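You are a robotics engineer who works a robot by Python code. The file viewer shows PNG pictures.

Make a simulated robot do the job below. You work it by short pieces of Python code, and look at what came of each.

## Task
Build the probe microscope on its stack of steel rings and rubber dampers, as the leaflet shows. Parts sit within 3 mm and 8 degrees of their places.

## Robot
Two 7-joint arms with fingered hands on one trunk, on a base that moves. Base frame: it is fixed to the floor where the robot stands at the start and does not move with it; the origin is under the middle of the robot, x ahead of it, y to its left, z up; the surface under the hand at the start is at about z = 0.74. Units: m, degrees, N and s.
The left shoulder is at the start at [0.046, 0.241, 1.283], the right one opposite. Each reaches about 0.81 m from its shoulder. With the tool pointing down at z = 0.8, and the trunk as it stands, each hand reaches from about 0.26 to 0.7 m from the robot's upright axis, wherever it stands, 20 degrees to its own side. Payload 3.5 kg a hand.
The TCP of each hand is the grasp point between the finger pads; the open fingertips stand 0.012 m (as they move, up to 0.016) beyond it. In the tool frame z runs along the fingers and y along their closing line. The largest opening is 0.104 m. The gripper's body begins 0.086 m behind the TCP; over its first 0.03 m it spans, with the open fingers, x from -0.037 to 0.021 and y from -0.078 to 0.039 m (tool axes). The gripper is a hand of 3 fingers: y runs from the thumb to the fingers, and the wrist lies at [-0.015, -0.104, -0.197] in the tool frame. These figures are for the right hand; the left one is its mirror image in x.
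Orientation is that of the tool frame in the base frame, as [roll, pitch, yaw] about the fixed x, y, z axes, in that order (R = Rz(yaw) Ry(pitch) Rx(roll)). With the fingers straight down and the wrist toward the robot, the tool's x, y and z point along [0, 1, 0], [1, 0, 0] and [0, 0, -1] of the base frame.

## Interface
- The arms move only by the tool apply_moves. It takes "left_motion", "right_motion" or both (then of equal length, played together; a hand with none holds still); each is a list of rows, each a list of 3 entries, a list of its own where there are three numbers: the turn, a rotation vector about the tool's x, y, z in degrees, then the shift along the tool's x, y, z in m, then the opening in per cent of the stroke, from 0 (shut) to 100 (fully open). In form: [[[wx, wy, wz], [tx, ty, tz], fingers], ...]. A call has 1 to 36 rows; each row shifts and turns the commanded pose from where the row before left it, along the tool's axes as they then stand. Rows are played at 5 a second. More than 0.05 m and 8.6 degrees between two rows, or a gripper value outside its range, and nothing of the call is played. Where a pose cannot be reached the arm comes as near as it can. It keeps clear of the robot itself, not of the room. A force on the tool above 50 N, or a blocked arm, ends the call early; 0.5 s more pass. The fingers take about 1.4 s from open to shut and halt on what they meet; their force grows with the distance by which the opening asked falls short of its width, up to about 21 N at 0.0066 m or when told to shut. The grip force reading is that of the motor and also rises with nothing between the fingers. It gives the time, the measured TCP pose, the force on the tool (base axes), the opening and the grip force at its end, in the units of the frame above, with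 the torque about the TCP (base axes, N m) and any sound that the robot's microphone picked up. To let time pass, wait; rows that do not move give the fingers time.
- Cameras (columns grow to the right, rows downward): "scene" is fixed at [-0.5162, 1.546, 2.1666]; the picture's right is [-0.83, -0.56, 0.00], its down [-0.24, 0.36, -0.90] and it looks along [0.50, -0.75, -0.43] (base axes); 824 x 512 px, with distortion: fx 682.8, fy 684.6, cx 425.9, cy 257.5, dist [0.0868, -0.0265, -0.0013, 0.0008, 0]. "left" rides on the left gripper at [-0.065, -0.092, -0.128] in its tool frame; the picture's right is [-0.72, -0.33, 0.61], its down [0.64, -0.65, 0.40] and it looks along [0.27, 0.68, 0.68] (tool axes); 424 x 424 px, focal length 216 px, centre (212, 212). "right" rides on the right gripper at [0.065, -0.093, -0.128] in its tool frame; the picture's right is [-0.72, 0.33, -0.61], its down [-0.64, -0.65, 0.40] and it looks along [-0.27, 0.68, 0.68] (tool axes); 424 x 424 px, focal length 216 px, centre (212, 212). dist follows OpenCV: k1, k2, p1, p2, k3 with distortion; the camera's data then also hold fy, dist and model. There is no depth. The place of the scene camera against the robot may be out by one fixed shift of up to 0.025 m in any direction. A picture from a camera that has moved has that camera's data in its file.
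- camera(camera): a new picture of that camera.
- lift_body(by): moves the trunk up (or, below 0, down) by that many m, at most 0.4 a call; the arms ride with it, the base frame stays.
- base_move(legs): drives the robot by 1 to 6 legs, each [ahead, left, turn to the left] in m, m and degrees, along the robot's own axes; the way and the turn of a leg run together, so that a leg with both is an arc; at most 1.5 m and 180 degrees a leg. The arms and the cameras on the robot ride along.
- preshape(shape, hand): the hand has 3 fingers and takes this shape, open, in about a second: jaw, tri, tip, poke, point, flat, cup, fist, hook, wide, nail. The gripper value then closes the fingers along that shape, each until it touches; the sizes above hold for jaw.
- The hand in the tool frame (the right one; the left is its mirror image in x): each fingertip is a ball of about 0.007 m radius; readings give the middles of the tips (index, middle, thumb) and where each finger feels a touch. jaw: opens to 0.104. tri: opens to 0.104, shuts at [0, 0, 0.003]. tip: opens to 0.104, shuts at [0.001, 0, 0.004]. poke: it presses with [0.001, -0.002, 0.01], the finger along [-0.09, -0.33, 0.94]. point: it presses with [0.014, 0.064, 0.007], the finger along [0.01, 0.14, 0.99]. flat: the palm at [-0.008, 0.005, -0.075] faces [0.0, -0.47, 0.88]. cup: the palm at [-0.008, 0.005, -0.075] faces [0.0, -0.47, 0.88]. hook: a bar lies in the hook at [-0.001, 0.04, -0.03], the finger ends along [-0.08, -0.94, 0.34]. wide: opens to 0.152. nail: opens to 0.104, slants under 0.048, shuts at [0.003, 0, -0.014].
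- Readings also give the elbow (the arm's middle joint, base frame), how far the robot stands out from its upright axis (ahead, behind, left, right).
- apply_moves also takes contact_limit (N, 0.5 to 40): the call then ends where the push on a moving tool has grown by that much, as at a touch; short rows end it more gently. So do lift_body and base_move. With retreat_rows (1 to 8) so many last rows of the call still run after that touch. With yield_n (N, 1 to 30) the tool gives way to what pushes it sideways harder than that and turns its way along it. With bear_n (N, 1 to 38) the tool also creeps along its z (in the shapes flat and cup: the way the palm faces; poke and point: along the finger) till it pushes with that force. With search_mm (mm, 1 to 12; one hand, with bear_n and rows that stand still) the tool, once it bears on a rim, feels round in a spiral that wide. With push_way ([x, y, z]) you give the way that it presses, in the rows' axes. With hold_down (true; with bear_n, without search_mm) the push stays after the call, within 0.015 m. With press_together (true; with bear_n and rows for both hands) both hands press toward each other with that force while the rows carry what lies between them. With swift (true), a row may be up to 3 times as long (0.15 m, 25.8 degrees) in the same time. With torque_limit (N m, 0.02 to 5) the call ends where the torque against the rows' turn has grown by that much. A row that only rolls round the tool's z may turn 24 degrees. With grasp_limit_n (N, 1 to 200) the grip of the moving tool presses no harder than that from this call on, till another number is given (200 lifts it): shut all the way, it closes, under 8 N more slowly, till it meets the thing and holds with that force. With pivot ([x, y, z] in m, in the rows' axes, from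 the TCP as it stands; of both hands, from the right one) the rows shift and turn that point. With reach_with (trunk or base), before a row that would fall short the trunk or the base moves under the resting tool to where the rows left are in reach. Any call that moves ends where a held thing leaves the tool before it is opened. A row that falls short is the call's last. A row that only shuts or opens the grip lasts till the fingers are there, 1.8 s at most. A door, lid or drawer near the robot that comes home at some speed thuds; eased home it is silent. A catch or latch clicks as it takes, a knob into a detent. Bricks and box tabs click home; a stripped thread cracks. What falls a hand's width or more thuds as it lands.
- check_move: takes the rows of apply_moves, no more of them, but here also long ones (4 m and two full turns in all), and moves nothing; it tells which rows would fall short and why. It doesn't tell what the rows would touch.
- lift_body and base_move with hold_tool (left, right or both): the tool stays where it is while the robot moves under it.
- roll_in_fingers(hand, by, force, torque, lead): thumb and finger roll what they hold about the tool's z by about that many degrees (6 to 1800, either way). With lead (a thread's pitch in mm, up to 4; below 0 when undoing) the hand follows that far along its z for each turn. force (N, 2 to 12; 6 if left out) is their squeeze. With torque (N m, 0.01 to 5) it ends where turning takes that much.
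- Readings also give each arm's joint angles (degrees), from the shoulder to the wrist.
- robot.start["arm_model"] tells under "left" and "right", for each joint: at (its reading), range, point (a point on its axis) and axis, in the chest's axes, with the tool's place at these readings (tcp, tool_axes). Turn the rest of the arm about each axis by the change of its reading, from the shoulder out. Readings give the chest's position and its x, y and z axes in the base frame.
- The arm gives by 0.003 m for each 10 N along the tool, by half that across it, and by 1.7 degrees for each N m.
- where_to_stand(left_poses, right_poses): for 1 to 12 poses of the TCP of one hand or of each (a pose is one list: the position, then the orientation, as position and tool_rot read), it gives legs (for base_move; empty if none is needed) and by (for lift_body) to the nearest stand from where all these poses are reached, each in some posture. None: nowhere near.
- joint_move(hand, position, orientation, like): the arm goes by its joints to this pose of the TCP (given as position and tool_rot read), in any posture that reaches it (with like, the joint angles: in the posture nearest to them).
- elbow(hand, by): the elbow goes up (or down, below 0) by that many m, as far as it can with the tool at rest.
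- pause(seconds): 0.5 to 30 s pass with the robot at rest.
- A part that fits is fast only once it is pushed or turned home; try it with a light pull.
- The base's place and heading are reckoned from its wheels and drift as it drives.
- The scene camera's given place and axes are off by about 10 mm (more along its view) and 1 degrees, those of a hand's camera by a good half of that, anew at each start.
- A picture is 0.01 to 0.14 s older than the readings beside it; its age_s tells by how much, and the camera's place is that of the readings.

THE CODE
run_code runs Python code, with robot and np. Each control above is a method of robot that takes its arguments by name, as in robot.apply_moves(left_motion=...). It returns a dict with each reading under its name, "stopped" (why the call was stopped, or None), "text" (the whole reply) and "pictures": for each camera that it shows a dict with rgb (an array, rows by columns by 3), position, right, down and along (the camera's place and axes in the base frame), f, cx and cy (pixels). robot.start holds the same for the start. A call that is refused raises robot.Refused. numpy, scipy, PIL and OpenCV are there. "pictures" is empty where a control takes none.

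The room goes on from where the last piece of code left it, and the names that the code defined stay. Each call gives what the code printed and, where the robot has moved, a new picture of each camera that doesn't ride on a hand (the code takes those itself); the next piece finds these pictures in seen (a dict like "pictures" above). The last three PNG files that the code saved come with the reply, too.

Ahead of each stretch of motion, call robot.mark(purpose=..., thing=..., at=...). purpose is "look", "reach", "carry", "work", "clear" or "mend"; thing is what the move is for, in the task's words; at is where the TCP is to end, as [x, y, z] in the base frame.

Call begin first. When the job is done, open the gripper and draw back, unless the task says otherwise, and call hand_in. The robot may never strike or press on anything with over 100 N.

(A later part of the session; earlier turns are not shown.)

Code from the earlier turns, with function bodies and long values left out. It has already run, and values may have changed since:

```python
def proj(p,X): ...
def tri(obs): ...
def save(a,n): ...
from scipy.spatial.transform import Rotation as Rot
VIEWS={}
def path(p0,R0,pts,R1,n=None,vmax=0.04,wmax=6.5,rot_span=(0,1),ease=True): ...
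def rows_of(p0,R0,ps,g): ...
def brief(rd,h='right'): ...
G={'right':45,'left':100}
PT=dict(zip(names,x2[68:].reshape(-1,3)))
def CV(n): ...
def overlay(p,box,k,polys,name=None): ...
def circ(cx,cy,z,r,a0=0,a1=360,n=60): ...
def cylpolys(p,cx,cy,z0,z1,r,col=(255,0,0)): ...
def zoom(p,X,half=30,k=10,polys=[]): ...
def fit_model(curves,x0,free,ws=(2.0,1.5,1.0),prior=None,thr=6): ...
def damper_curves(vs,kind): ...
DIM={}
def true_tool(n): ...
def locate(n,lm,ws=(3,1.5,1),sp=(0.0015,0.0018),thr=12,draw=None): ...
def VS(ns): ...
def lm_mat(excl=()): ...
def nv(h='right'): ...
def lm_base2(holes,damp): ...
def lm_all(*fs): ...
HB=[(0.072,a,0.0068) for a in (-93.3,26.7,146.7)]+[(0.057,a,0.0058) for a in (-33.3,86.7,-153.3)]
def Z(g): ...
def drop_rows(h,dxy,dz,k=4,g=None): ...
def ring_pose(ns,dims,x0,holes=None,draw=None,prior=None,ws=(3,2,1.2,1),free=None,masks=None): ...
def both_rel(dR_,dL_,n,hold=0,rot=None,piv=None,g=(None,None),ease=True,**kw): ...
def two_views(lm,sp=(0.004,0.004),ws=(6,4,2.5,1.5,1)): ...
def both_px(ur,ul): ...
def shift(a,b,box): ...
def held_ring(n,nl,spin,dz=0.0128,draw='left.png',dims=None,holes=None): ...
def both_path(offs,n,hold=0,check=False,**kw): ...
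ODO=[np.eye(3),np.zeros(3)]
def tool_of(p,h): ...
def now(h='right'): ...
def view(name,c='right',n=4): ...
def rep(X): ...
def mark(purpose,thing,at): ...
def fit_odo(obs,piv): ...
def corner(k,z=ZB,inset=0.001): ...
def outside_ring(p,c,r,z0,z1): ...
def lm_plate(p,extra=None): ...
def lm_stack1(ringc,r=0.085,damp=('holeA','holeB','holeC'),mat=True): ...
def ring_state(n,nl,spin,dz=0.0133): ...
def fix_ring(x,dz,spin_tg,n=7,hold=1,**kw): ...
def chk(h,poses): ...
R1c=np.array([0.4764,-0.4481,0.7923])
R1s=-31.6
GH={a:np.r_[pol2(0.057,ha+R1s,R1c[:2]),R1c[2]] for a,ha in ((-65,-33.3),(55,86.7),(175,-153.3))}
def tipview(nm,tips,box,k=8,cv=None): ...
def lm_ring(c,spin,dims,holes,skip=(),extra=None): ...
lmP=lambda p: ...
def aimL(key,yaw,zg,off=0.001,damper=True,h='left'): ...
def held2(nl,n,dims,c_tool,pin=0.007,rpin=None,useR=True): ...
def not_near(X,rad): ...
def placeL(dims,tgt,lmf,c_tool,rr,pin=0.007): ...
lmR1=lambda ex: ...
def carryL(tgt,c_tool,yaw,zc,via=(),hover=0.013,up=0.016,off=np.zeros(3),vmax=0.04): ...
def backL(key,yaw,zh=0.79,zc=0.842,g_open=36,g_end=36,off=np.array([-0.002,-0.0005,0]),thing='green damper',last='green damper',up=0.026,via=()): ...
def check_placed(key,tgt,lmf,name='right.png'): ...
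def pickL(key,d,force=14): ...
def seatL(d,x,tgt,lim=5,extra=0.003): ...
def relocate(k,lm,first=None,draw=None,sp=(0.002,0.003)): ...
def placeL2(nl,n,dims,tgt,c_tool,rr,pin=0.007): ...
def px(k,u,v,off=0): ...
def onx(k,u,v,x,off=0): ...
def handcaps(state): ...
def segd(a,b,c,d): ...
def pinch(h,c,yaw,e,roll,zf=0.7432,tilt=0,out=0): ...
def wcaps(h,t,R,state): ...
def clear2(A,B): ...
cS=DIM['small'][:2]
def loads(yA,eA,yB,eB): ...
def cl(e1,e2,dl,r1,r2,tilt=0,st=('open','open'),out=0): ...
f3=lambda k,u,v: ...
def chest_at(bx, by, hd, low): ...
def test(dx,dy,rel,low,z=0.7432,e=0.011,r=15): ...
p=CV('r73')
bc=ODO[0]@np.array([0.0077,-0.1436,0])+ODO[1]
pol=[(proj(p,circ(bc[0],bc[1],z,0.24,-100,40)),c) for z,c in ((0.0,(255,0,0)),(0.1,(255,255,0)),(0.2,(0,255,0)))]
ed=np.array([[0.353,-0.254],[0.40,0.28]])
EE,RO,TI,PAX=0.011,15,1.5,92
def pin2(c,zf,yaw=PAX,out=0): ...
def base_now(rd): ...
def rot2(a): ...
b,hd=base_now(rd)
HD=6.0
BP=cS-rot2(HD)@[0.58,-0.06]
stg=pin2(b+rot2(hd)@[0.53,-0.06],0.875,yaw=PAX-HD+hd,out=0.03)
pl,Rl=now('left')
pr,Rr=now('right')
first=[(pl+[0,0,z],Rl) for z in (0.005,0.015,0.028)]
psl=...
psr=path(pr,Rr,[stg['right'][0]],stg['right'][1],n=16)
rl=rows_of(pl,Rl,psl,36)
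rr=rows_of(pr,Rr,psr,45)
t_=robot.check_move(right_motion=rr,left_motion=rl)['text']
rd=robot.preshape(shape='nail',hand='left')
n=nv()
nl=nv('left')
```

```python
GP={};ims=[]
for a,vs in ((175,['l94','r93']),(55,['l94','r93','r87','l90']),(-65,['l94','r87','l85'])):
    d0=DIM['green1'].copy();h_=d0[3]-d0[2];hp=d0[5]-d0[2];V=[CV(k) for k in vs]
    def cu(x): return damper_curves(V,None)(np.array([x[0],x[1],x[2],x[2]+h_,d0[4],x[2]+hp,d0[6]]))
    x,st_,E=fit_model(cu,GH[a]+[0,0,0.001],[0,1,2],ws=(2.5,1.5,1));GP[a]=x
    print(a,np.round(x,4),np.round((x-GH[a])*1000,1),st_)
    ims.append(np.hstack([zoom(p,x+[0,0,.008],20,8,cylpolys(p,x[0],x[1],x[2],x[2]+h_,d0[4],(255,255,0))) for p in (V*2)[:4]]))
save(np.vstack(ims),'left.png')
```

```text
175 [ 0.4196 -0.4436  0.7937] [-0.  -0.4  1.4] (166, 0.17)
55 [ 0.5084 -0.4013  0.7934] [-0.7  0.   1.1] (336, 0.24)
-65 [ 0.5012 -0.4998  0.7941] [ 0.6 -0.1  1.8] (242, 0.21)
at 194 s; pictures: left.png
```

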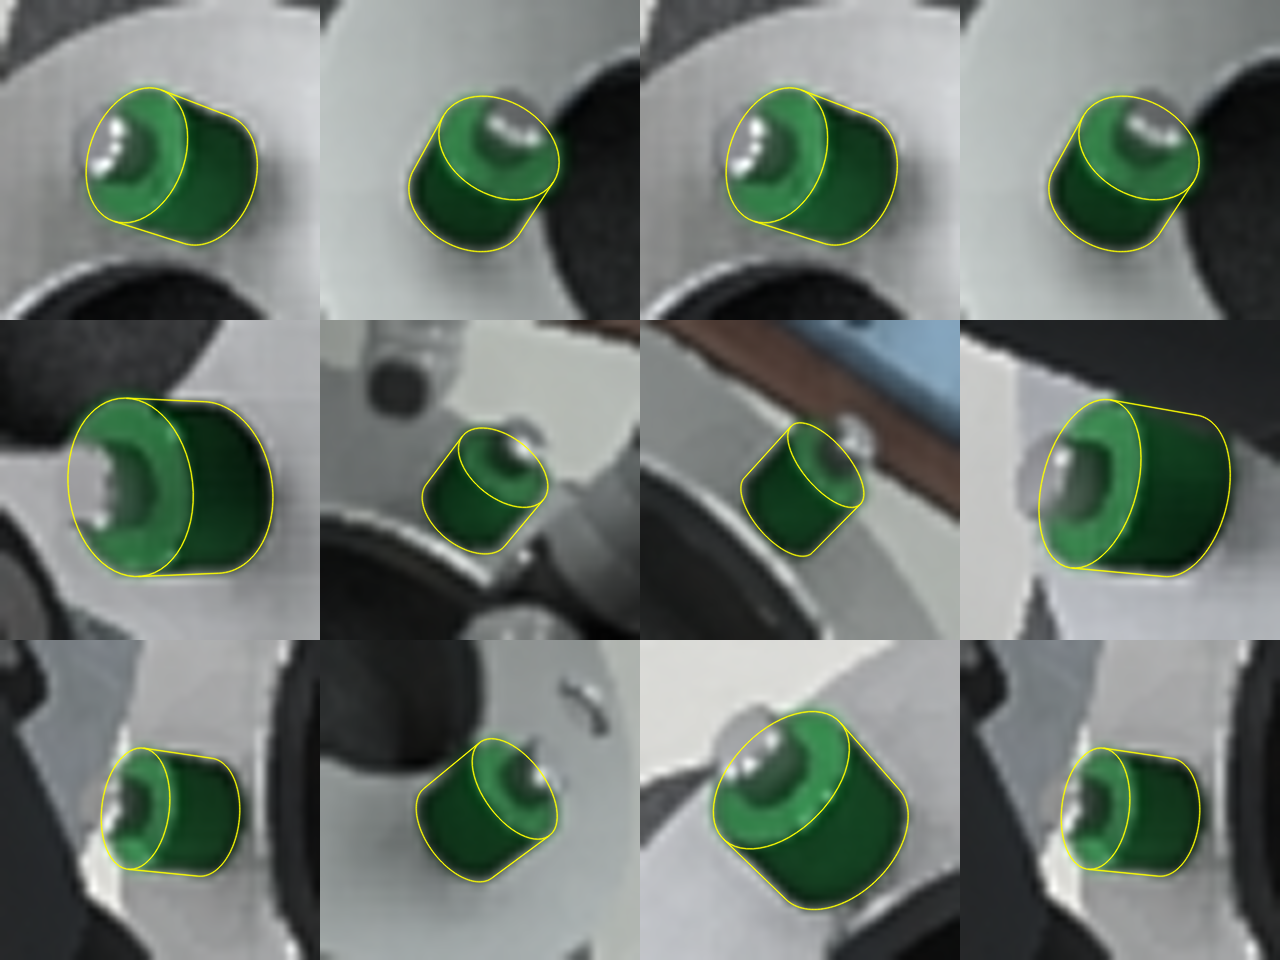

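```python
def arc_leg(b,hd,b1,hd1):
    th=np.radians(hd1-hd);d=rot2(-hd)@(np.array(b1)-b)
    V=np.eye(2) if abs(th)<1e-4 else np.array([[np.sin(th),-(1-np.cos(th))],[1-np.cos(th),np.sin(th)]])/th
    a=np.linalg.solve(V,d);return [float(a[0]),float(a[1]),float(hd1-hd)]
b,hd=base_now(rd);leg=arc_leg(b,hd,BP,HD);print(leg)
mark('reach','small ring',pin2(cS,0.7432)['right'][0])
rd=robot.base_move(legs=[leg]);brief(rd);brief(rd,'left');print(base_now(rd))
if rd['stopped'] is None:
    rd=robot.lift_body(by=-0.13,hold_tool='both');brief(rd);brief(rd,'left');print(rd['chest position'],base_now(rd))
n=nv();nl=nv('left');print(n,nl)
for k,nm in ((nl,'left.png'),(n,'right.png')):
    p=CV(k);LM=lm_mat()(p)
    overlay(p,(0,0,424,424),3,[(proj(p,X),(255,0,0)) for X,_ in LM if ((X-p['position'])@p['along']>0.03).all()],nm)
```

```text
[0.047761287075021065, 0.12384499386240604, 36.75070945546649]
{'stopped': None, 'time_s': 196.9, 'position': [0.6261, -0.1104, 0.8691], 'tool_rot': [178.4, -14.8, -177.3], 'force': [0.3, -0.3, -0.4], 'moment': [-0.02, 0.0, 0.03], 'opening': 0.0466, 'finger_force': 0.1, 'shape': 'nail', 'fingertips': [[0.0012, 0.0304, -0.014], [-0.0094, -0.0046, -0.0472], [0.001, -0.0314, -0.0146]], 'joint angles': [62.3, 15.9, -40.8, 45.4, 82.1, -89.1, -66.4], 'elbow': [0.4292, -0.3007, 1.0753]}
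{'stopped': None, 'time_s': 196.9, 'position': [0.5998, 0.0439, 0.8706], 'tool_rot': [178.2, -15.0, 2.6], 'force': [-0.8, 0.2, 0.8], 'moment': [-0.01, 0.02, -0.03], 'opening': 0.0977, 'finger_force': 0.0, 'shape': 'nail', 'fingertips': [[0.0007, 0.0576, 0.0022], [0.0094, -0.0038, -0.0473], [-0.0005, -0.059, 0.0008]], 'joint angles': [68.9, 24.5, -78.5, 80.2, 85.0, -47.9, -53.4], 'elbow': [0.3549, 0.3365, 1.0971]}
(array([ 0.07573678, -0.03438029]), np.float64(7.149290544533506))
{'stopped': None, 'time_s': 199.5, 'position': [0.6263, -0.1102, 0.8698], 'tool_rot': [178.2, -14.7, -177.5], 'force': [-0.1, -0.1, -0.4], 'moment': [0.01, 0.01, 0.01], 'opening': 0.0466, 'finger_force': 0.1, 'shape': 'nail', 'fingertips': [[0.0012, 0.0304, -0.014], [-0.0094, -0.0046, -0.0472], [0.001, -0.0314, -0.0146]], 'joint angles': [69.4, 24.8, -34.7, 77.3, 87.6, -100.4, -40.9], 'elbow': [0.4664, -0.3436, 0.9541]}
{'stopped': None, 'time_s': 199.5, 'position': [0.6007, 0.0455, 0.8723], 'tool_rot': [178.2, -15.1, 2.6], 'force': [0.0, 0.9, -0.4], 'moment': [0.02, 0.0, -0.01], 'opening': 0.0977, 'finger_force': 0.1, 'shape': 'nail', 'fingertips': [[0.0007, 0.0576, 0.0022], [0.0094, -0.0038, -0.0473], [-0.0005, -0.059, 0.0008]], 'joint angles': [85.9, 31.1, -72.7, 101.4, 83.8, -60.0, -33.9], 'elbow': [0.3985, 0.3787, 1.018]}
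[0.1614, -0.0251, 1.0964] (array([ 0.07583548, -0.03407986]), np.float64(7.149290544533506))
r95 l96
at 201 s; pictures: scene, left.png, right.png
```

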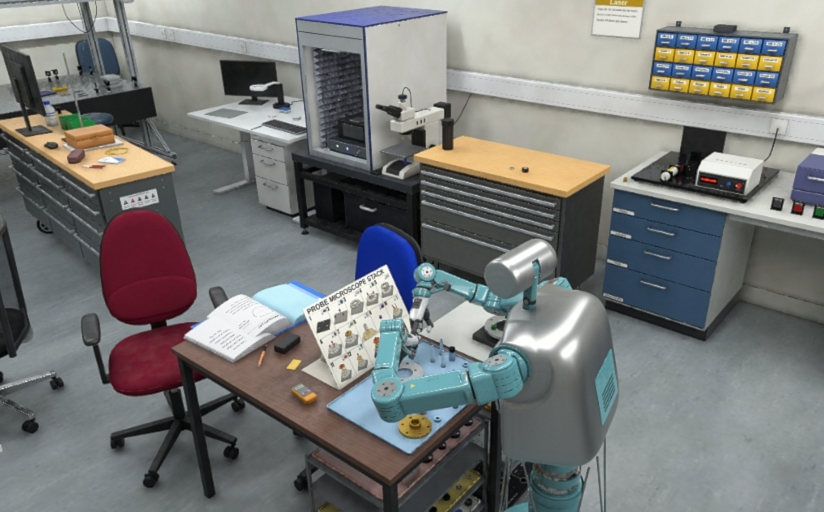

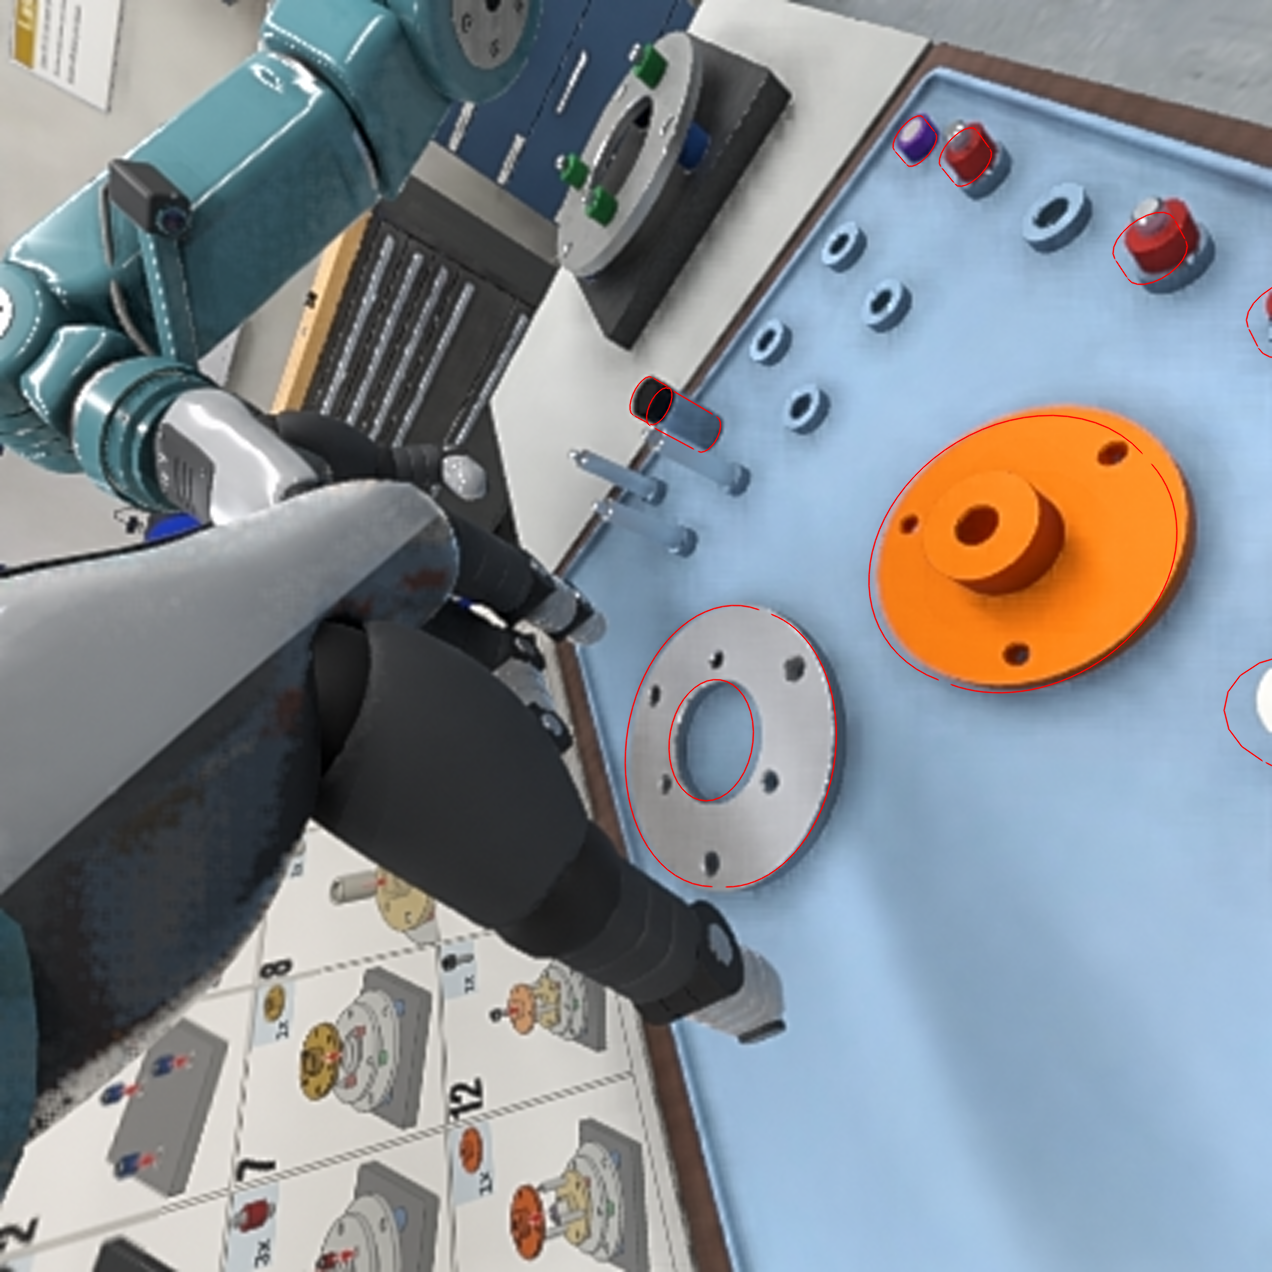

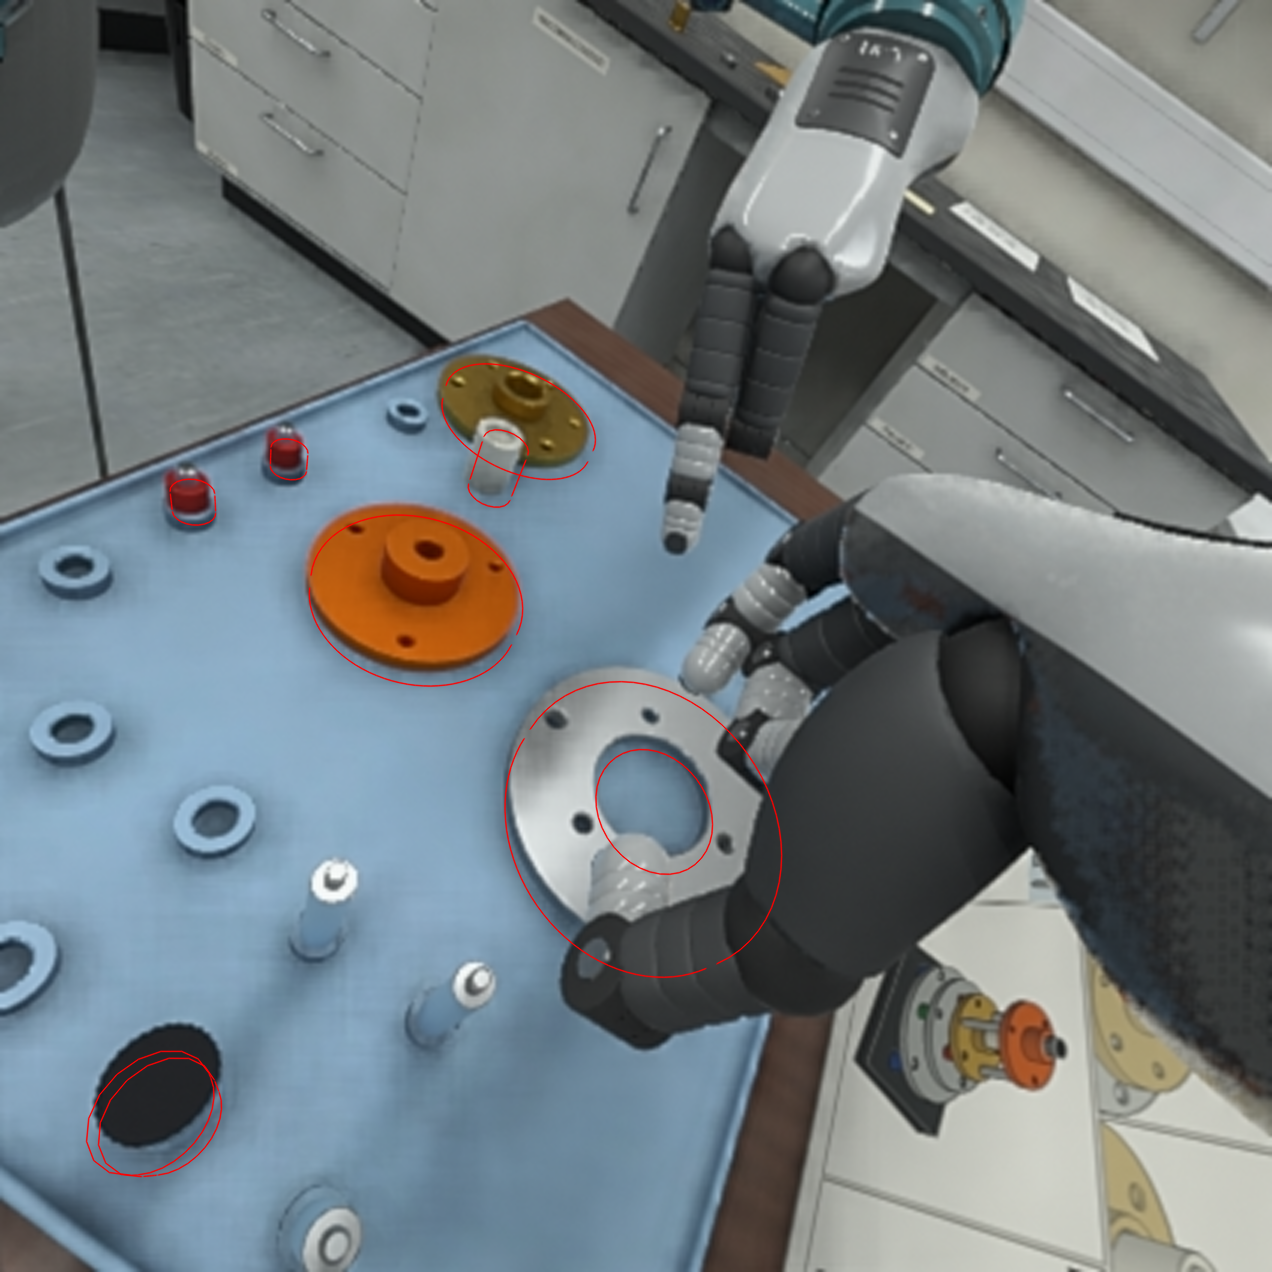

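```python
obs=[('l96',(977,524),PT['orc']),('l96',(909,524),PT['or-65']),('l96',(1113,452),PT['or175']),('l96',(1017,653),PT['or55']),('l96',(794,668),PT['so175']),('l96',(712,863),PT['so54']),('l96',(655,694),PT['so-63']),('l96',(716,659),PT['si-125']),('l96',(770,781),PT['si115']),('l96',(907,131),PT['purple']),
('r95',(429,550),PT['orc']),('r95',(355,528),PT['or175']),('r95',(495,567),PT['or55']),('r95',(406,641),PT['or-65']),('r95',(556,719),PT['so175']),('r95',(650,715),PT['si115']),('r95',(583,823),PT['si-125']),('r95',(725,843),PT['so-63'])]
fit_odo(obs,np.array([0.6,-0.03,0.75]))
print(base_now(rd))
for k in ('l96','r95'):
    locate(k,lm_mat(),ws=(3,2,1.2,1),sp=(0.003,0.004));t,R=true_tool(k);print(k,np.round(t,4),np.round(Rot.from_matrix(R).as_euler('xyz',degrees=True),2),np.round(now(VIEWS[k]['cam'])[0],4))
HSm=[(0.057,174.5,0.0058),(0.057,54.5,0.0058),(0.057,-65.5,0.0058),(0.041,114.5,0.0048),(0.041,-5.5,0.0048),(0.041,-125.5,0.0048)]
xs=ring_pose(['l96','r95'],DIM['small'],np.r_[cS,0.7527,0,0,0],HSm,'left.png',ws=(3,2,1.2,1),free=[0,1,2,5])
for nm,a,b_ in (('post2',(337,869),(654,431)),('post1',(478,979),(597,504)),('post3',(336,1243),(572,454))):
    X,e=tri([f3('r95',*a),f3('l96',*b_)]);print(nm,np.round(X,4),np.round(e,4))
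```

```text
odo [ 4.2 -6.7 -3.9] -2.4173745331848964 [  0.2  -1.   -0.5   0.    0.5  -2.3   2.   -0.4   0.1   2.   -0.1   5.1
  -1.5   4.3  -0.7   3.    0.6   3.3  -3.5   0.7   0.2  -2.3  -0.5  -1.8
  -0.3  -2.7   1.2  -1.8   1.9  -3.2   1.3  -3.7   3.4  -3.4 -16.7  20.7]
(array([ 0.08019992, -0.01864352]), np.float64(4.482625466815104))
locate l96 n 327 med 0.15 [-3.55 -2.32 -5.59] [ 0.42 -0.15 -1.75] sd [0.27 0.2  0.26]
l96 [0.605  0.0421 0.8693] [178.21 -14.6    1.96] [0.6073 0.0367 0.865 ]
locate r95 n 322 med 0.17 [-5.33  3.29 -4.41] [ 0.44  0.11 -1.8 ] sd [0.33 0.23 0.31]
r95 [ 0.628  -0.1123  0.8691] [ 178.22  -14.97 -177.89] [ 0.625  -0.1165  0.8659]
ring [ 0.6633 -0.0342  0.7525] tilt [0. 0.] spin 0.28 (282, 0.18)
post2 [ 0.5738 -0.1491  0.8083] [0.001 0.001]
post1 [ 0.623  -0.1551  0.8101] [0.0001 0.0001]
post3 [ 0.6223 -0.211   0.8109] [0.0002 0.0002]
at 203 s; pictures: left.png
```

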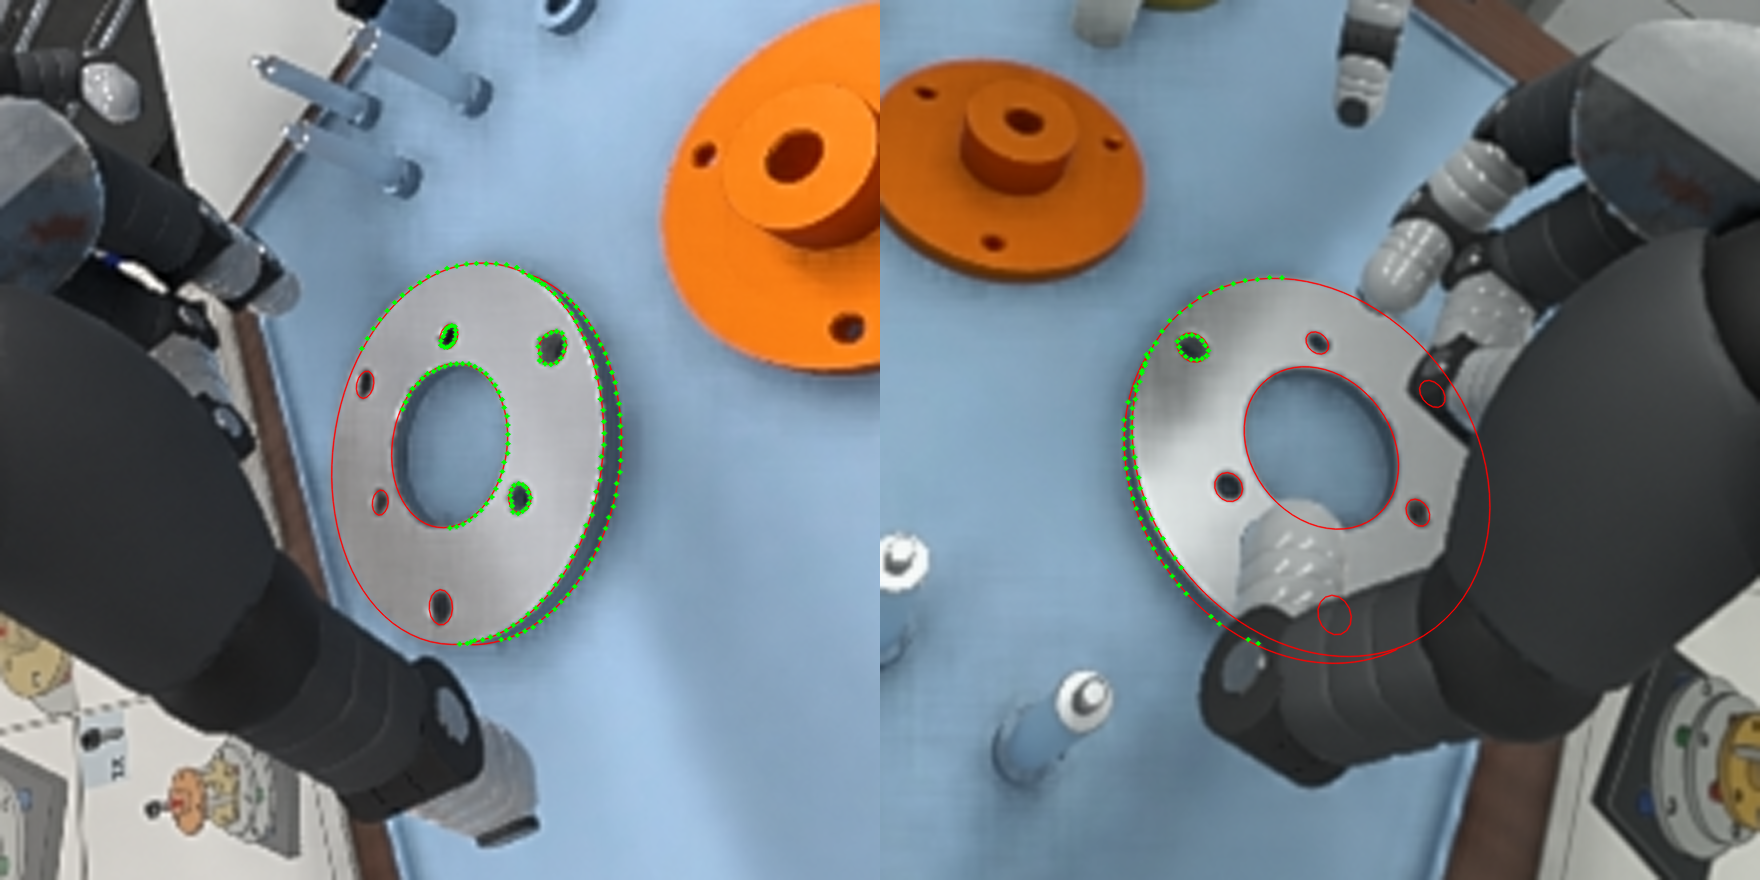

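```python
obs[-1]=('r95',(725,843),PT['si-5'])
fit_odo(obs,np.array([0.6,-0.03,0.75]));print(base_now(rd))
for k in ('l96','r95'):
    locate(k,lm_mat(),ws=(3,2,1.2,1),sp=(0.003,0.004));t,R=true_tool(k);print(k,np.round(t,4),np.round(Rot.from_matrix(R).as_euler('xyz',degrees=True),2),np.round(now(VIEWS[k]['cam'])[0],4))
OBST=[('post1',np.array([.624,-.155,.745]),np.array([.623,-.155,.81]),.006),('post2',np.array([.575,-.15,.745]),np.array([.574,-.149,.81]),.006),('post3',np.array([.623,-.211,.745]),np.array([.622,-.211,.81]),.006),('probe',np.array([.571,-.202,.745]),np.array([.571,-.202,.79]),.012),('orhub',np.array([.514,0,.745]),np.array([.514,0,.76]),.022),('tube',np.array([.495,.098,.745]),np.array([.495,.098,.772]),.014)]
def plan2(goals,views,n=None,via=None):
    """paths in the commanded frame so that the true tools reach the goals"""
    out={};tr={}
    for h,k in zip(('right','left'),views):
        t,R=true_tool(k);p0,R0=now(h);Q=goals[h][1]@R.T
        pts=[p0+(v-t) for v in (via[h] if via else [])]+[p0+goals[h][0]-t]
        ps=path(p0,R0,pts,Q@R0,n=n);out[h]=(p0,R0,ps);tr[h]=[(p-p0+t,Rr@R0.T@R) for p,Rr in ps]
    return out,tr
hov=pin2(cS,0.7432+0.022,out=0.001);mid=pin2(cS,0.7432+0.085,out=0.014)
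pl2,tr=plan2(hov,('r95','l96'),n=11,via={h:[mid[h][0]] for h in mid})
for a,b_ in zip(tr['right'],tr['left']):
    A=wcaps('right',*a,'open');B=wcaps('left',*b_,'open')
    print(np.round(a[0],3),np.round(b_[0],3),[(round(c_[0]*1000,1),)+c_[1:] for c_ in (clear2(A,B)[0],clear2(A+B,OBST)[0])])
g=pin2(cS,0.7432);print(clear2(wcaps('right',*g['right'],'open')+wcaps('left',*g['left'],'open'),OBST)[:2],g)
gl=[44]*11
mo={h+'_motion':rows_of(*pl2[h],44) for h in pl2}
print(robot.check_move(**mo)['text'])
```

```text
odo [ 4.3 -2.3 -0.7] -0.7660856043738007 [-0.  -0.1 -0.  -0.2  0.4 -0.4  0.3  0.   0.   0.2 -0.9  1.1 -0.8  1.
 -0.2  0.6 -0.2  0.6  0.7 -1.1 -0.4  0.2 -0.4  0.3 -0.6  0.  -0.3  0.5
 -0.1  0.1 -0.2  0.3  0.2  0.6  0.2  0.4]
(array([ 0.08000967, -0.02943872]), np.float64(6.133914395626199))
locate l96 n 328 med 0.16 [ 0.17 -1.01 -1.22] [-0.01 -0.16 -0.16] sd [0.29 0.2  0.26]
l96 [0.6049 0.0422 0.8694] [178.21 -14.63   1.97] [0.6052 0.0411 0.8683]
locate r95 n 342 med 0.2 [-2.32 -0.59  0.16] [ 0.02  0.24 -0.27] sd [0.31 0.24 0.29]
r95 [ 0.6285 -0.1119  0.8685] [ 178.21  -15.15 -177.81] [ 0.6274 -0.1116  0.8691]
[ 0.635 -0.11   0.865] [0.612 0.041 0.866] [(np.float64(34.4), 'pip', 'pip'), (np.float64(55.1), 'tprox', 'post1')]
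[ 0.644 -0.108  0.86 ] [0.621 0.039 0.861] [(np.float64(30.7), 'pip', 'pip'), (np.float64(52.6), 'tprox', 'post1')]
[ 0.654 -0.105  0.853] [0.632 0.036 0.855] [(np.float64(26.5), 'pip', 'pip'), (np.float64(50.7), 'tprox', 'post1')]
[ 0.664 -0.101  0.844] [0.643 0.033 0.846] [(np.float64(22.0), 'pip', 'pip'), (np.float64(49.6), 'tprox', 'post1')]
[ 0.672 -0.097  0.832] [0.652 0.029 0.834] [(np.float64(17.4), 'pip', 'pip'), (np.float64(48.1), 'tprox', 'post1')]
[ 0.674 -0.093  0.818] [0.655 0.025 0.82 ] [(np.float64(14.0), 'pip', 'pip'), (np.float64(43.4), 'tprox', 'post1')]
[ 0.674 -0.09   0.803] [0.655 0.022 0.805] [(np.float64(12.3), 'pip', 'mprox'), (np.float64(40.1), 'tprox', 'post1')]
[ 0.674 -0.087  0.79 ] [0.655 0.019 0.791] [(np.float64(8.1), 'pip', 'mprox'), (np.float64(40.0), 'tprox', 'post1')]
[ 0.674 -0.084  0.777] [0.655 0.017 0.778] [(np.float64(5.2), 'pip', 'mprox'), (np.float64(40.4), 'tprox', 'post1')]
[ 0.673 -0.083  0.767] [0.655 0.015 0.768] [(np.float64(3.5), 'pip', 'mprox'), (np.float64(40.6), 'tprox', 'post1')]
[ 0.673 -0.081  0.76 ] [0.655 0.013 0.76 ] [(np.float64(2.6), 'pip', 'mprox'), (np.float64(40.8), 'tprox', 'post1')]
[(np.float64(0.04084825285473761), 'tprox', 'post1'), (np.float64(0.04200821344212257), 'thenar', 'post1')] {'right': (array([ 0.67327182, -0.08040999,  0.73774743]), array([[-0.96533741, -0.02811657, -0.25948631],
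       [-0.03371033,  0.99928481,  0.01713144],
       [ 0.25881905,  0.02528499, -0.96559483]])), 'left': (array([0.65536299, 0.01232434, 0.73826507]), array([[ 0.96533741,  0.02811657,  0.25948631],
       [ 0.03371033, -0.99928481, -0.01713144],
       [ 0.25881905,  0.02528499, -0.96559483]]))}
every row is in reach
left fingertips at the last pose, as now bent (base frame): [[0.654, -0.042, 0.761], [0.647, 0.021, 0.809], [0.649, 0.075, 0.759]]
right fingertips at the last pose, as now bent (base frame): [[0.671, -0.05, 0.775], [0.69, -0.084, 0.803], [0.674, -0.111, 0.774]]
at 206 s; pictures: scene
```

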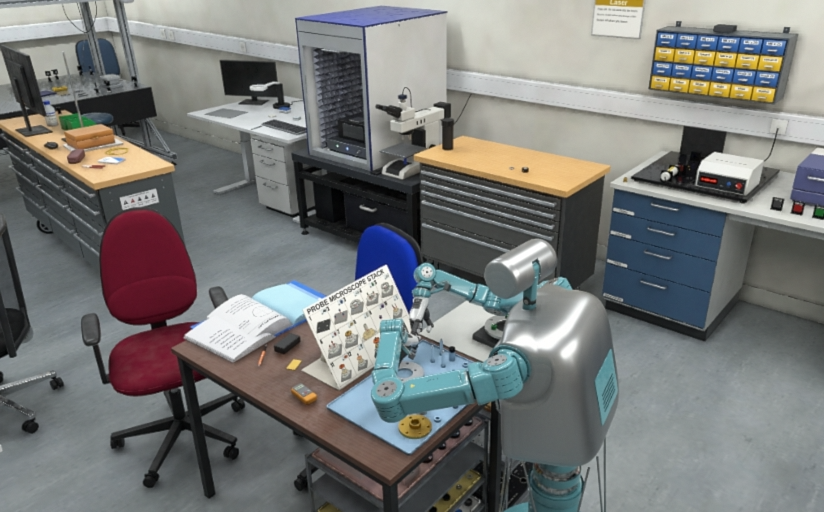

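```python
hov=pin2(cS,0.7432+0.022,out=0.004)
pl2,tr=plan2(hov,('r95','l96'),n=10,via={h:[mid[h][0]] for h in mid})
G['left']=44
mo={h+'_motion':rows_of(*pl2[h],G[h])+[Z(G[h])] for h in pl2}
mark('reach','small ring',pin2(cS,0.7432)['right'][0])
rd=robot.apply_moves(**mo);brief(rd);brief(rd,'left')
def offL2(p,rad=0.05):
    return None
def small_views(goal,lm=None,draw=True):
    n=nv();nl=nv('left');lm=lm or lm_all(lm_mat(('small',)),lm_ring(np.r_[cS,0.7526],0,DIM['small'],HSm))
    for k in (n,nl):
        locate(k,lm,ws=(4,2.5,1.5,1),sp=(0.003,0.004),draw=(VIEWS[k]['cam']+'.png') if draw else None);t,R=true_tool(k);h=VIEWS[k]['cam']
        print(k,np.round(t,4),'to go mm',np.round((goal[h][0]-t)*1000,1),'rot to go',np.round(Rot.from_matrix(goal[h][1]@R.T).as_rotvec(degrees=True),2))
    print('clear',clear2(wcaps('right',*true_tool(n),'open'),wcaps('left',*true_tool(nl),'open'))[0])
    return n,nl
g=pin2(cS,0.7432)
n,nl=small_views(g)
```

```text
{'stopped': None, 'time_s': 211.3, 'position': [0.6697, -0.0821, 0.7608], 'tool_rot': [178.6, -14.5, -177.3], 'force': [-1.0, 0.3, 0.1], 'moment': [0.02, -0.02, -0.01], 'opening': 0.0466, 'finger_force': 0.0, 'shape': 'nail', 'fingertips': [[0.0012, 0.0304, -0.014], [-0.0094, -0.0046, -0.0472], [0.001, -0.0314, -0.0146]], 'joint angles': [70.9, 13.6, -39.6, 47.1, 80.0, -90.5, -62.3], 'elbow': [0.4768, -0.2845, 0.9523]}
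  >> ["left joints allow a turn about the tool's z of: [70.0, -200.0]", "right joints allow a turn about the tool's z of: [170.0, -10.0]"]
{'stopped': None, 'time_s': 211.3, 'position': [0.6511, 0.0216, 0.7617], 'tool_rot': [178.5, -15.3, 2.5], 'force': [-0.3, 0.4, 0.1], 'moment': [-0.01, -0.04, 0.0], 'opening': 0.0454, 'finger_force': 0.2, 'shape': 'nail', 'fingertips': [[-0.0013, 0.0296, -0.0135], [0.0094, -0.0038, -0.0473], [-0.0008, -0.03, -0.0148]], 'joint angles': [76.8, 19.5, -75.3, 78.5, 81.2, -51.9, -49.6], 'elbow': [0.4071, 0.323, 0.9672]}
  >> ["left joints allow a turn about the tool's z of: [70.0, -200.0]", "right joints allow a turn about the tool's z of: [170.0, -10.0]"]
locate r97 n 323 med 0.2 [-0.8  -0.33  1.05] [-0.04  0.22 -0.31] sd [0.27 0.17 0.23]
r97 [ 0.6727 -0.0849  0.7593] to go mm [  0.5   4.5 -21.5] rot to go [ 0.1   0.1  -0.23]
locate l98 n 191 med 0.25 [-1.83 -0.14  0.03] [ 0.27  0.23 -0.33] sd [0.21 0.13 0.29]
l98 [0.6553 0.0169 0.7608] to go mm [  0.1  -4.6 -22.5] rot to go [-0.11  0.33 -0.14]
clear (np.float64(0.004754730477149385), 'pip', 'mprox')
at 211 s; pictures: scene, right.png, left.png
```

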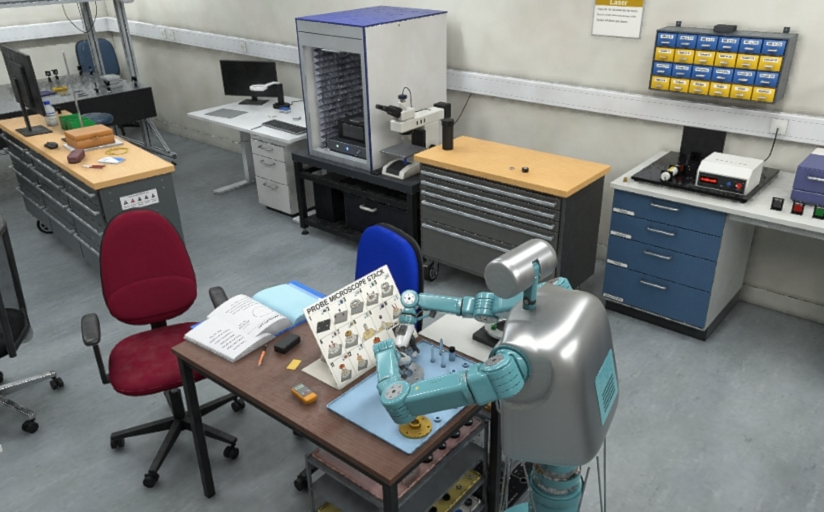

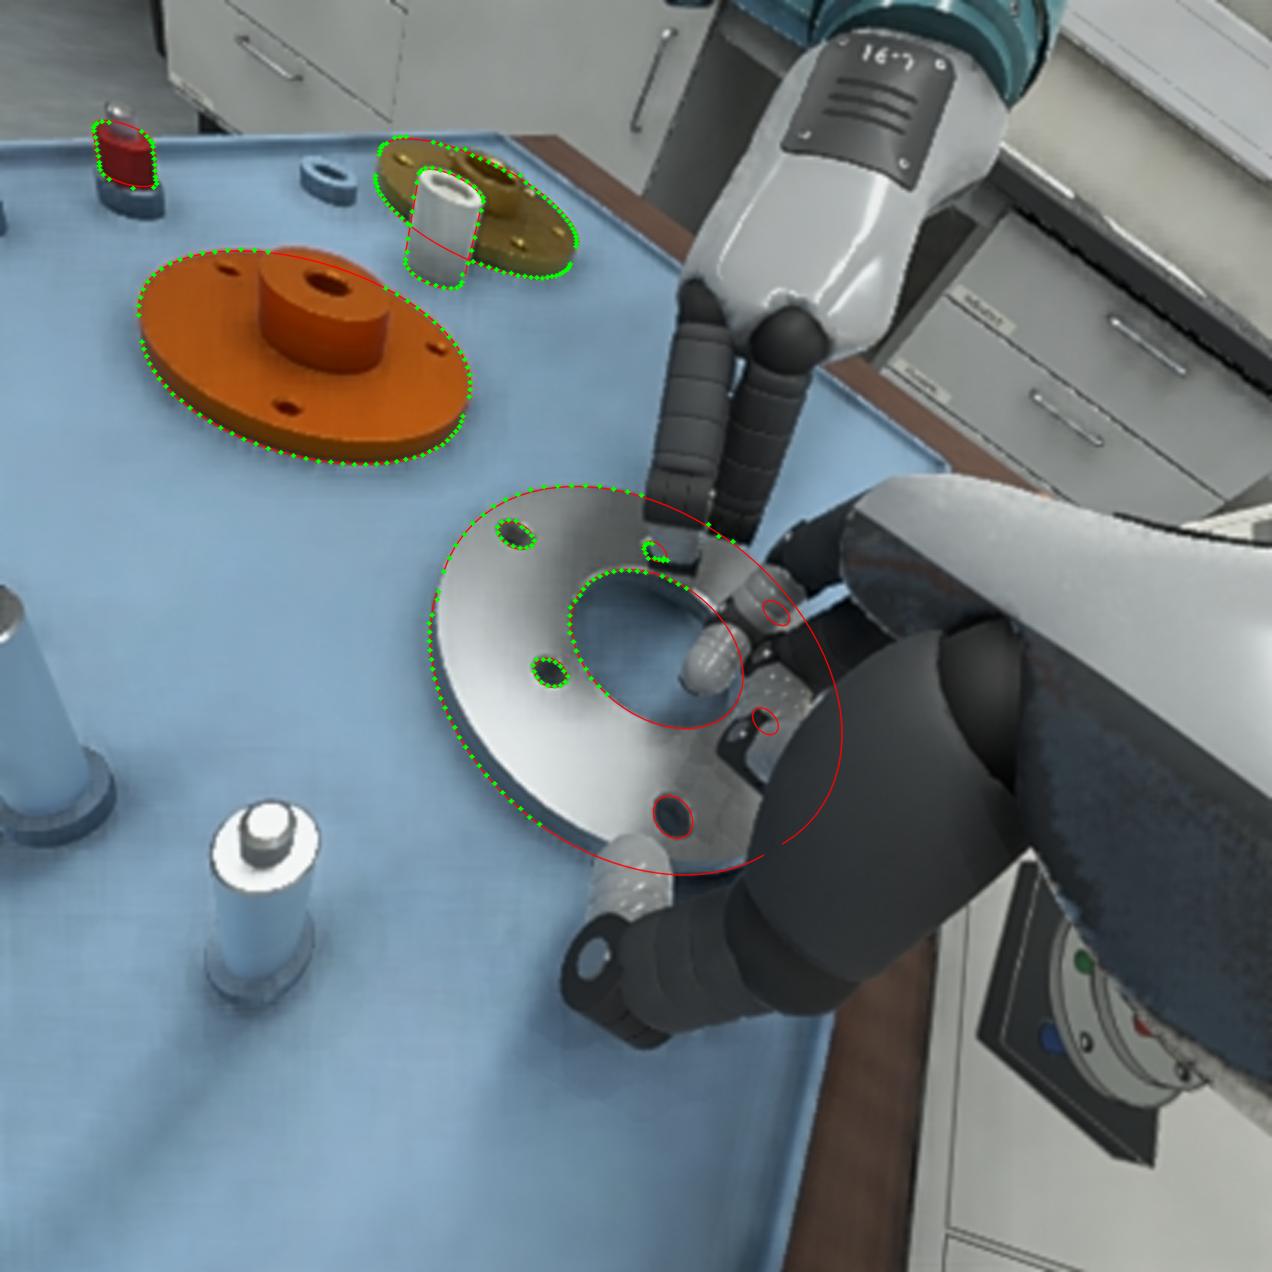

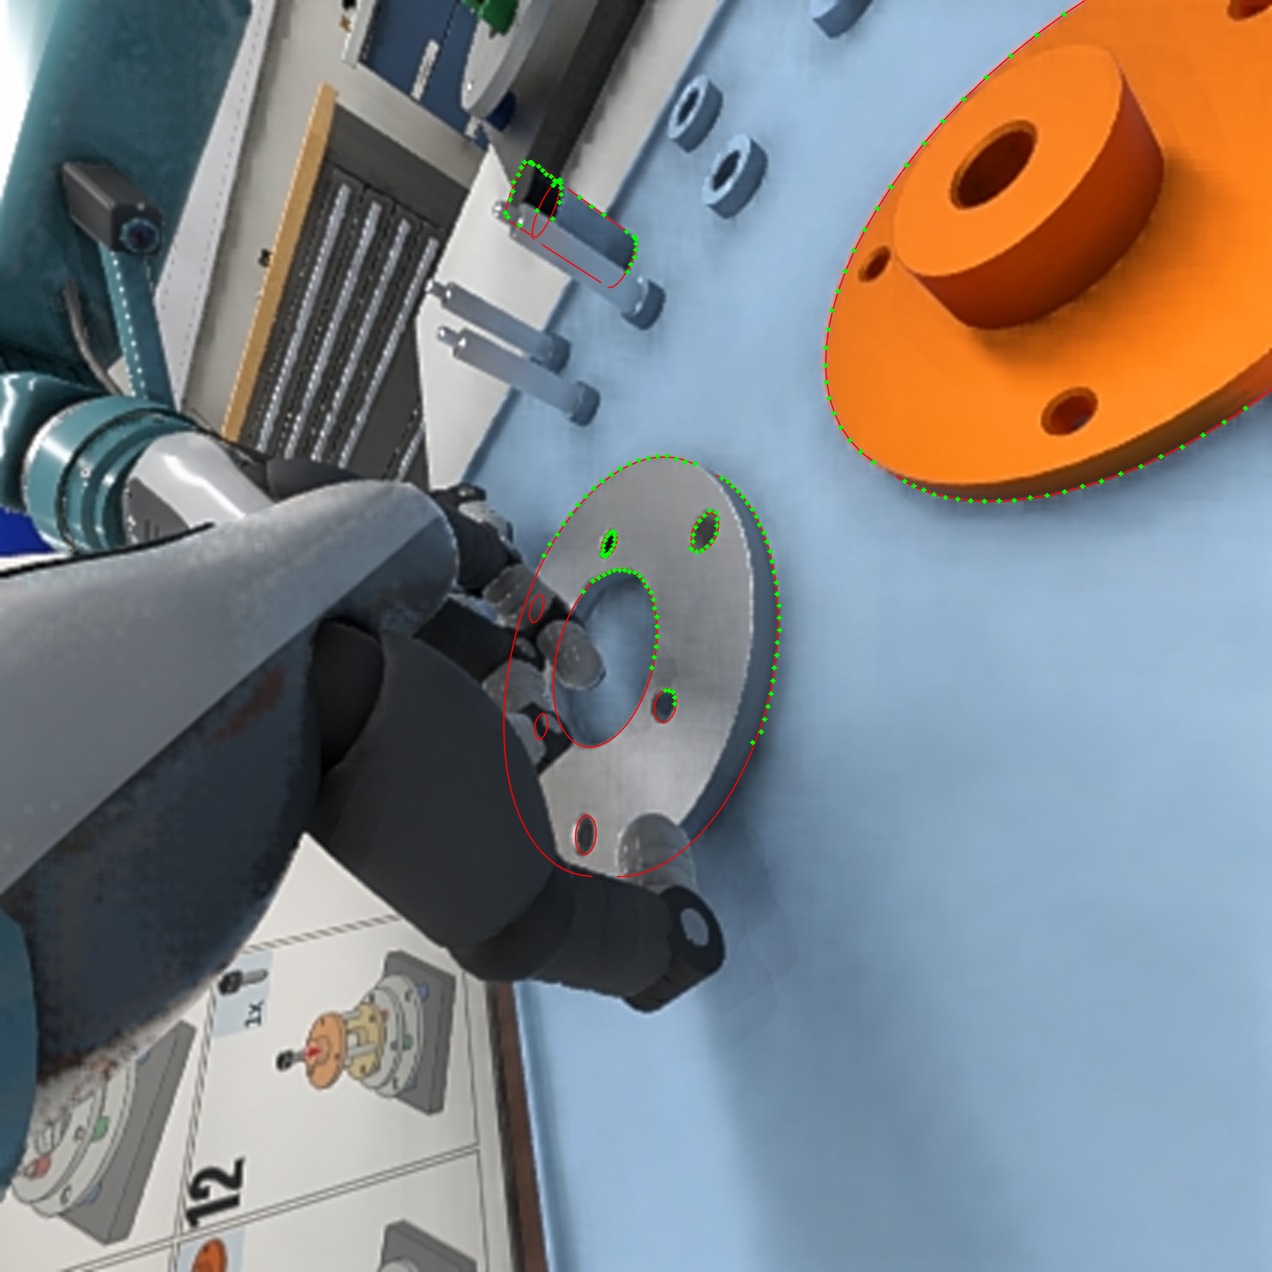

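```python
mo={};P0={}
for h,k in (('right',n),('left',nl)):
    t,R=true_tool(k);p0,R0=now(h);d=g[h][0]-t;rv=Rot.from_matrix(g[h][1]@R.T).as_rotvec();ps=[];P0[h]=p0
    for a,z in [(0.55,-d[2]-0.018),(1,-d[2]-0.0135),(1,-d[2]-0.009),(1,-d[2]-0.005),(1,-d[2]-0.002),(1,-d[2]),(1,-d[2]+0.0018)]:
        ps.append((p0+[d[0]*a,d[1]*a,-z],Rot.from_rotvec(rv*a).as_matrix()@R0))
    mo[h+'_motion']=rows_of(p0,R0,ps,G[h])
rd=robot.apply_moves(**mo,contact_limit=4);brief(rd);brief(rd,'left')
for h in P0: print(h,np.round((now(h)[0]-P0[h])*1000,1))
n,nl=small_views(g)
```

```text
{'stopped': "stopped in row 7 (right hand): the force on the tool changed by as much as was asked; the commanded pose now lies on the row's line, as far along as the tool got", 'time_s': 213.5, 'position': [0.6712, -0.0757, 0.739], 'tool_rot': [178.7, -14.6, -178.0], 'force': [1.0, -0.3, 0.7], 'moment': [-0.01, -0.01, -0.03], 'opening': 0.0469, 'finger_force': 0.0, 'shape': 'nail', 'fingertips': [[0.0012, 0.0304, -0.014], [-0.0094, -0.0046, -0.0472], [0.001, -0.0314, -0.0146]], 'touch': [None, None, [-0.0027, -0.0264, -0.0061]], 'joint angles': [70.6, 11.7, -39.8, 42.7, 79.0, -88.1, -65.1], 'elbow': [0.4764, -0.2766, 0.946]}
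  >> ["left joints allow a turn about the tool's z of: [60.0, -150.0]", "right joints allow a turn about the tool's z of: [170.0, -10.0]", "stopped in row 7 (right hand): the force on the tool changed by as much as was asked; the commanded pose now lies on the row's line, as far along as the tool got"]
{'stopped': "stopped in row 7 (right hand): the force on the tool changed by as much as was asked; the commanded pose now lies on the row's line, as far along as the tool got", 'time_s': 213.5, 'position': [0.6506, 0.0151, 0.7398], 'tool_rot': [178.6, -15.3, 2.5], 'force': [0.3, -0.7, 1.2], 'moment': [0.06, 0.02, 0.01], 'opening': 0.046, 'finger_force': 0.0, 'shape': 'nail', 'fingertips': [[-0.0013, 0.0296, -0.0135], [0.0094, -0.0038, -0.0473], [-0.0012, -0.0307, -0.0152]], 'touch': [None, None, [-0.007, -0.0254, -0.0084]], 'joint angles': [75.6, 18.2, -77.0, 75.9, 81.2, -49.3, -51.2], 'elbow': [0.4097, 0.3141, 0.9601]}
  >> ["left joints allow a turn about the tool's z of: [60.0, -150.0]", "right joints allow a turn about the tool's z of: [170.0, -10.0]", "stopped in row 7 (right hand): the force on the tool changed by as much as was asked; the commanded pose now lies on the row's line, as far along as the tool got"]
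right [  0.7   5.9 -20.3]
left [ -0.7  -5.  -22.5]
locate r99 n 300 med 0.17 [-1.2  -0.61  0.8 ] [ 0.09  0.23 -0.22] sd [0.21 0.14 0.19]
r99 [ 0.674  -0.0796  0.7388] to go mm [-0.7 -0.8 -1.1] rot to go [0.22 0.14 0.3 ]
locate l100 n 165 med 0.24 [-0.17 -0.94 -1.38] [ 0.23 -0.45 -0.39] sd [0.4  0.19 0.38]
l100 [0.6546 0.0127 0.739 ] to go mm [ 0.7 -0.3 -0.7] rot to go [-0.25 -0.27 -0.1 ]
clear (np.float64(0.003296377865006736), 'pip', 'mprox')
at 214 s; pictures: scene, right.png, left.png
```

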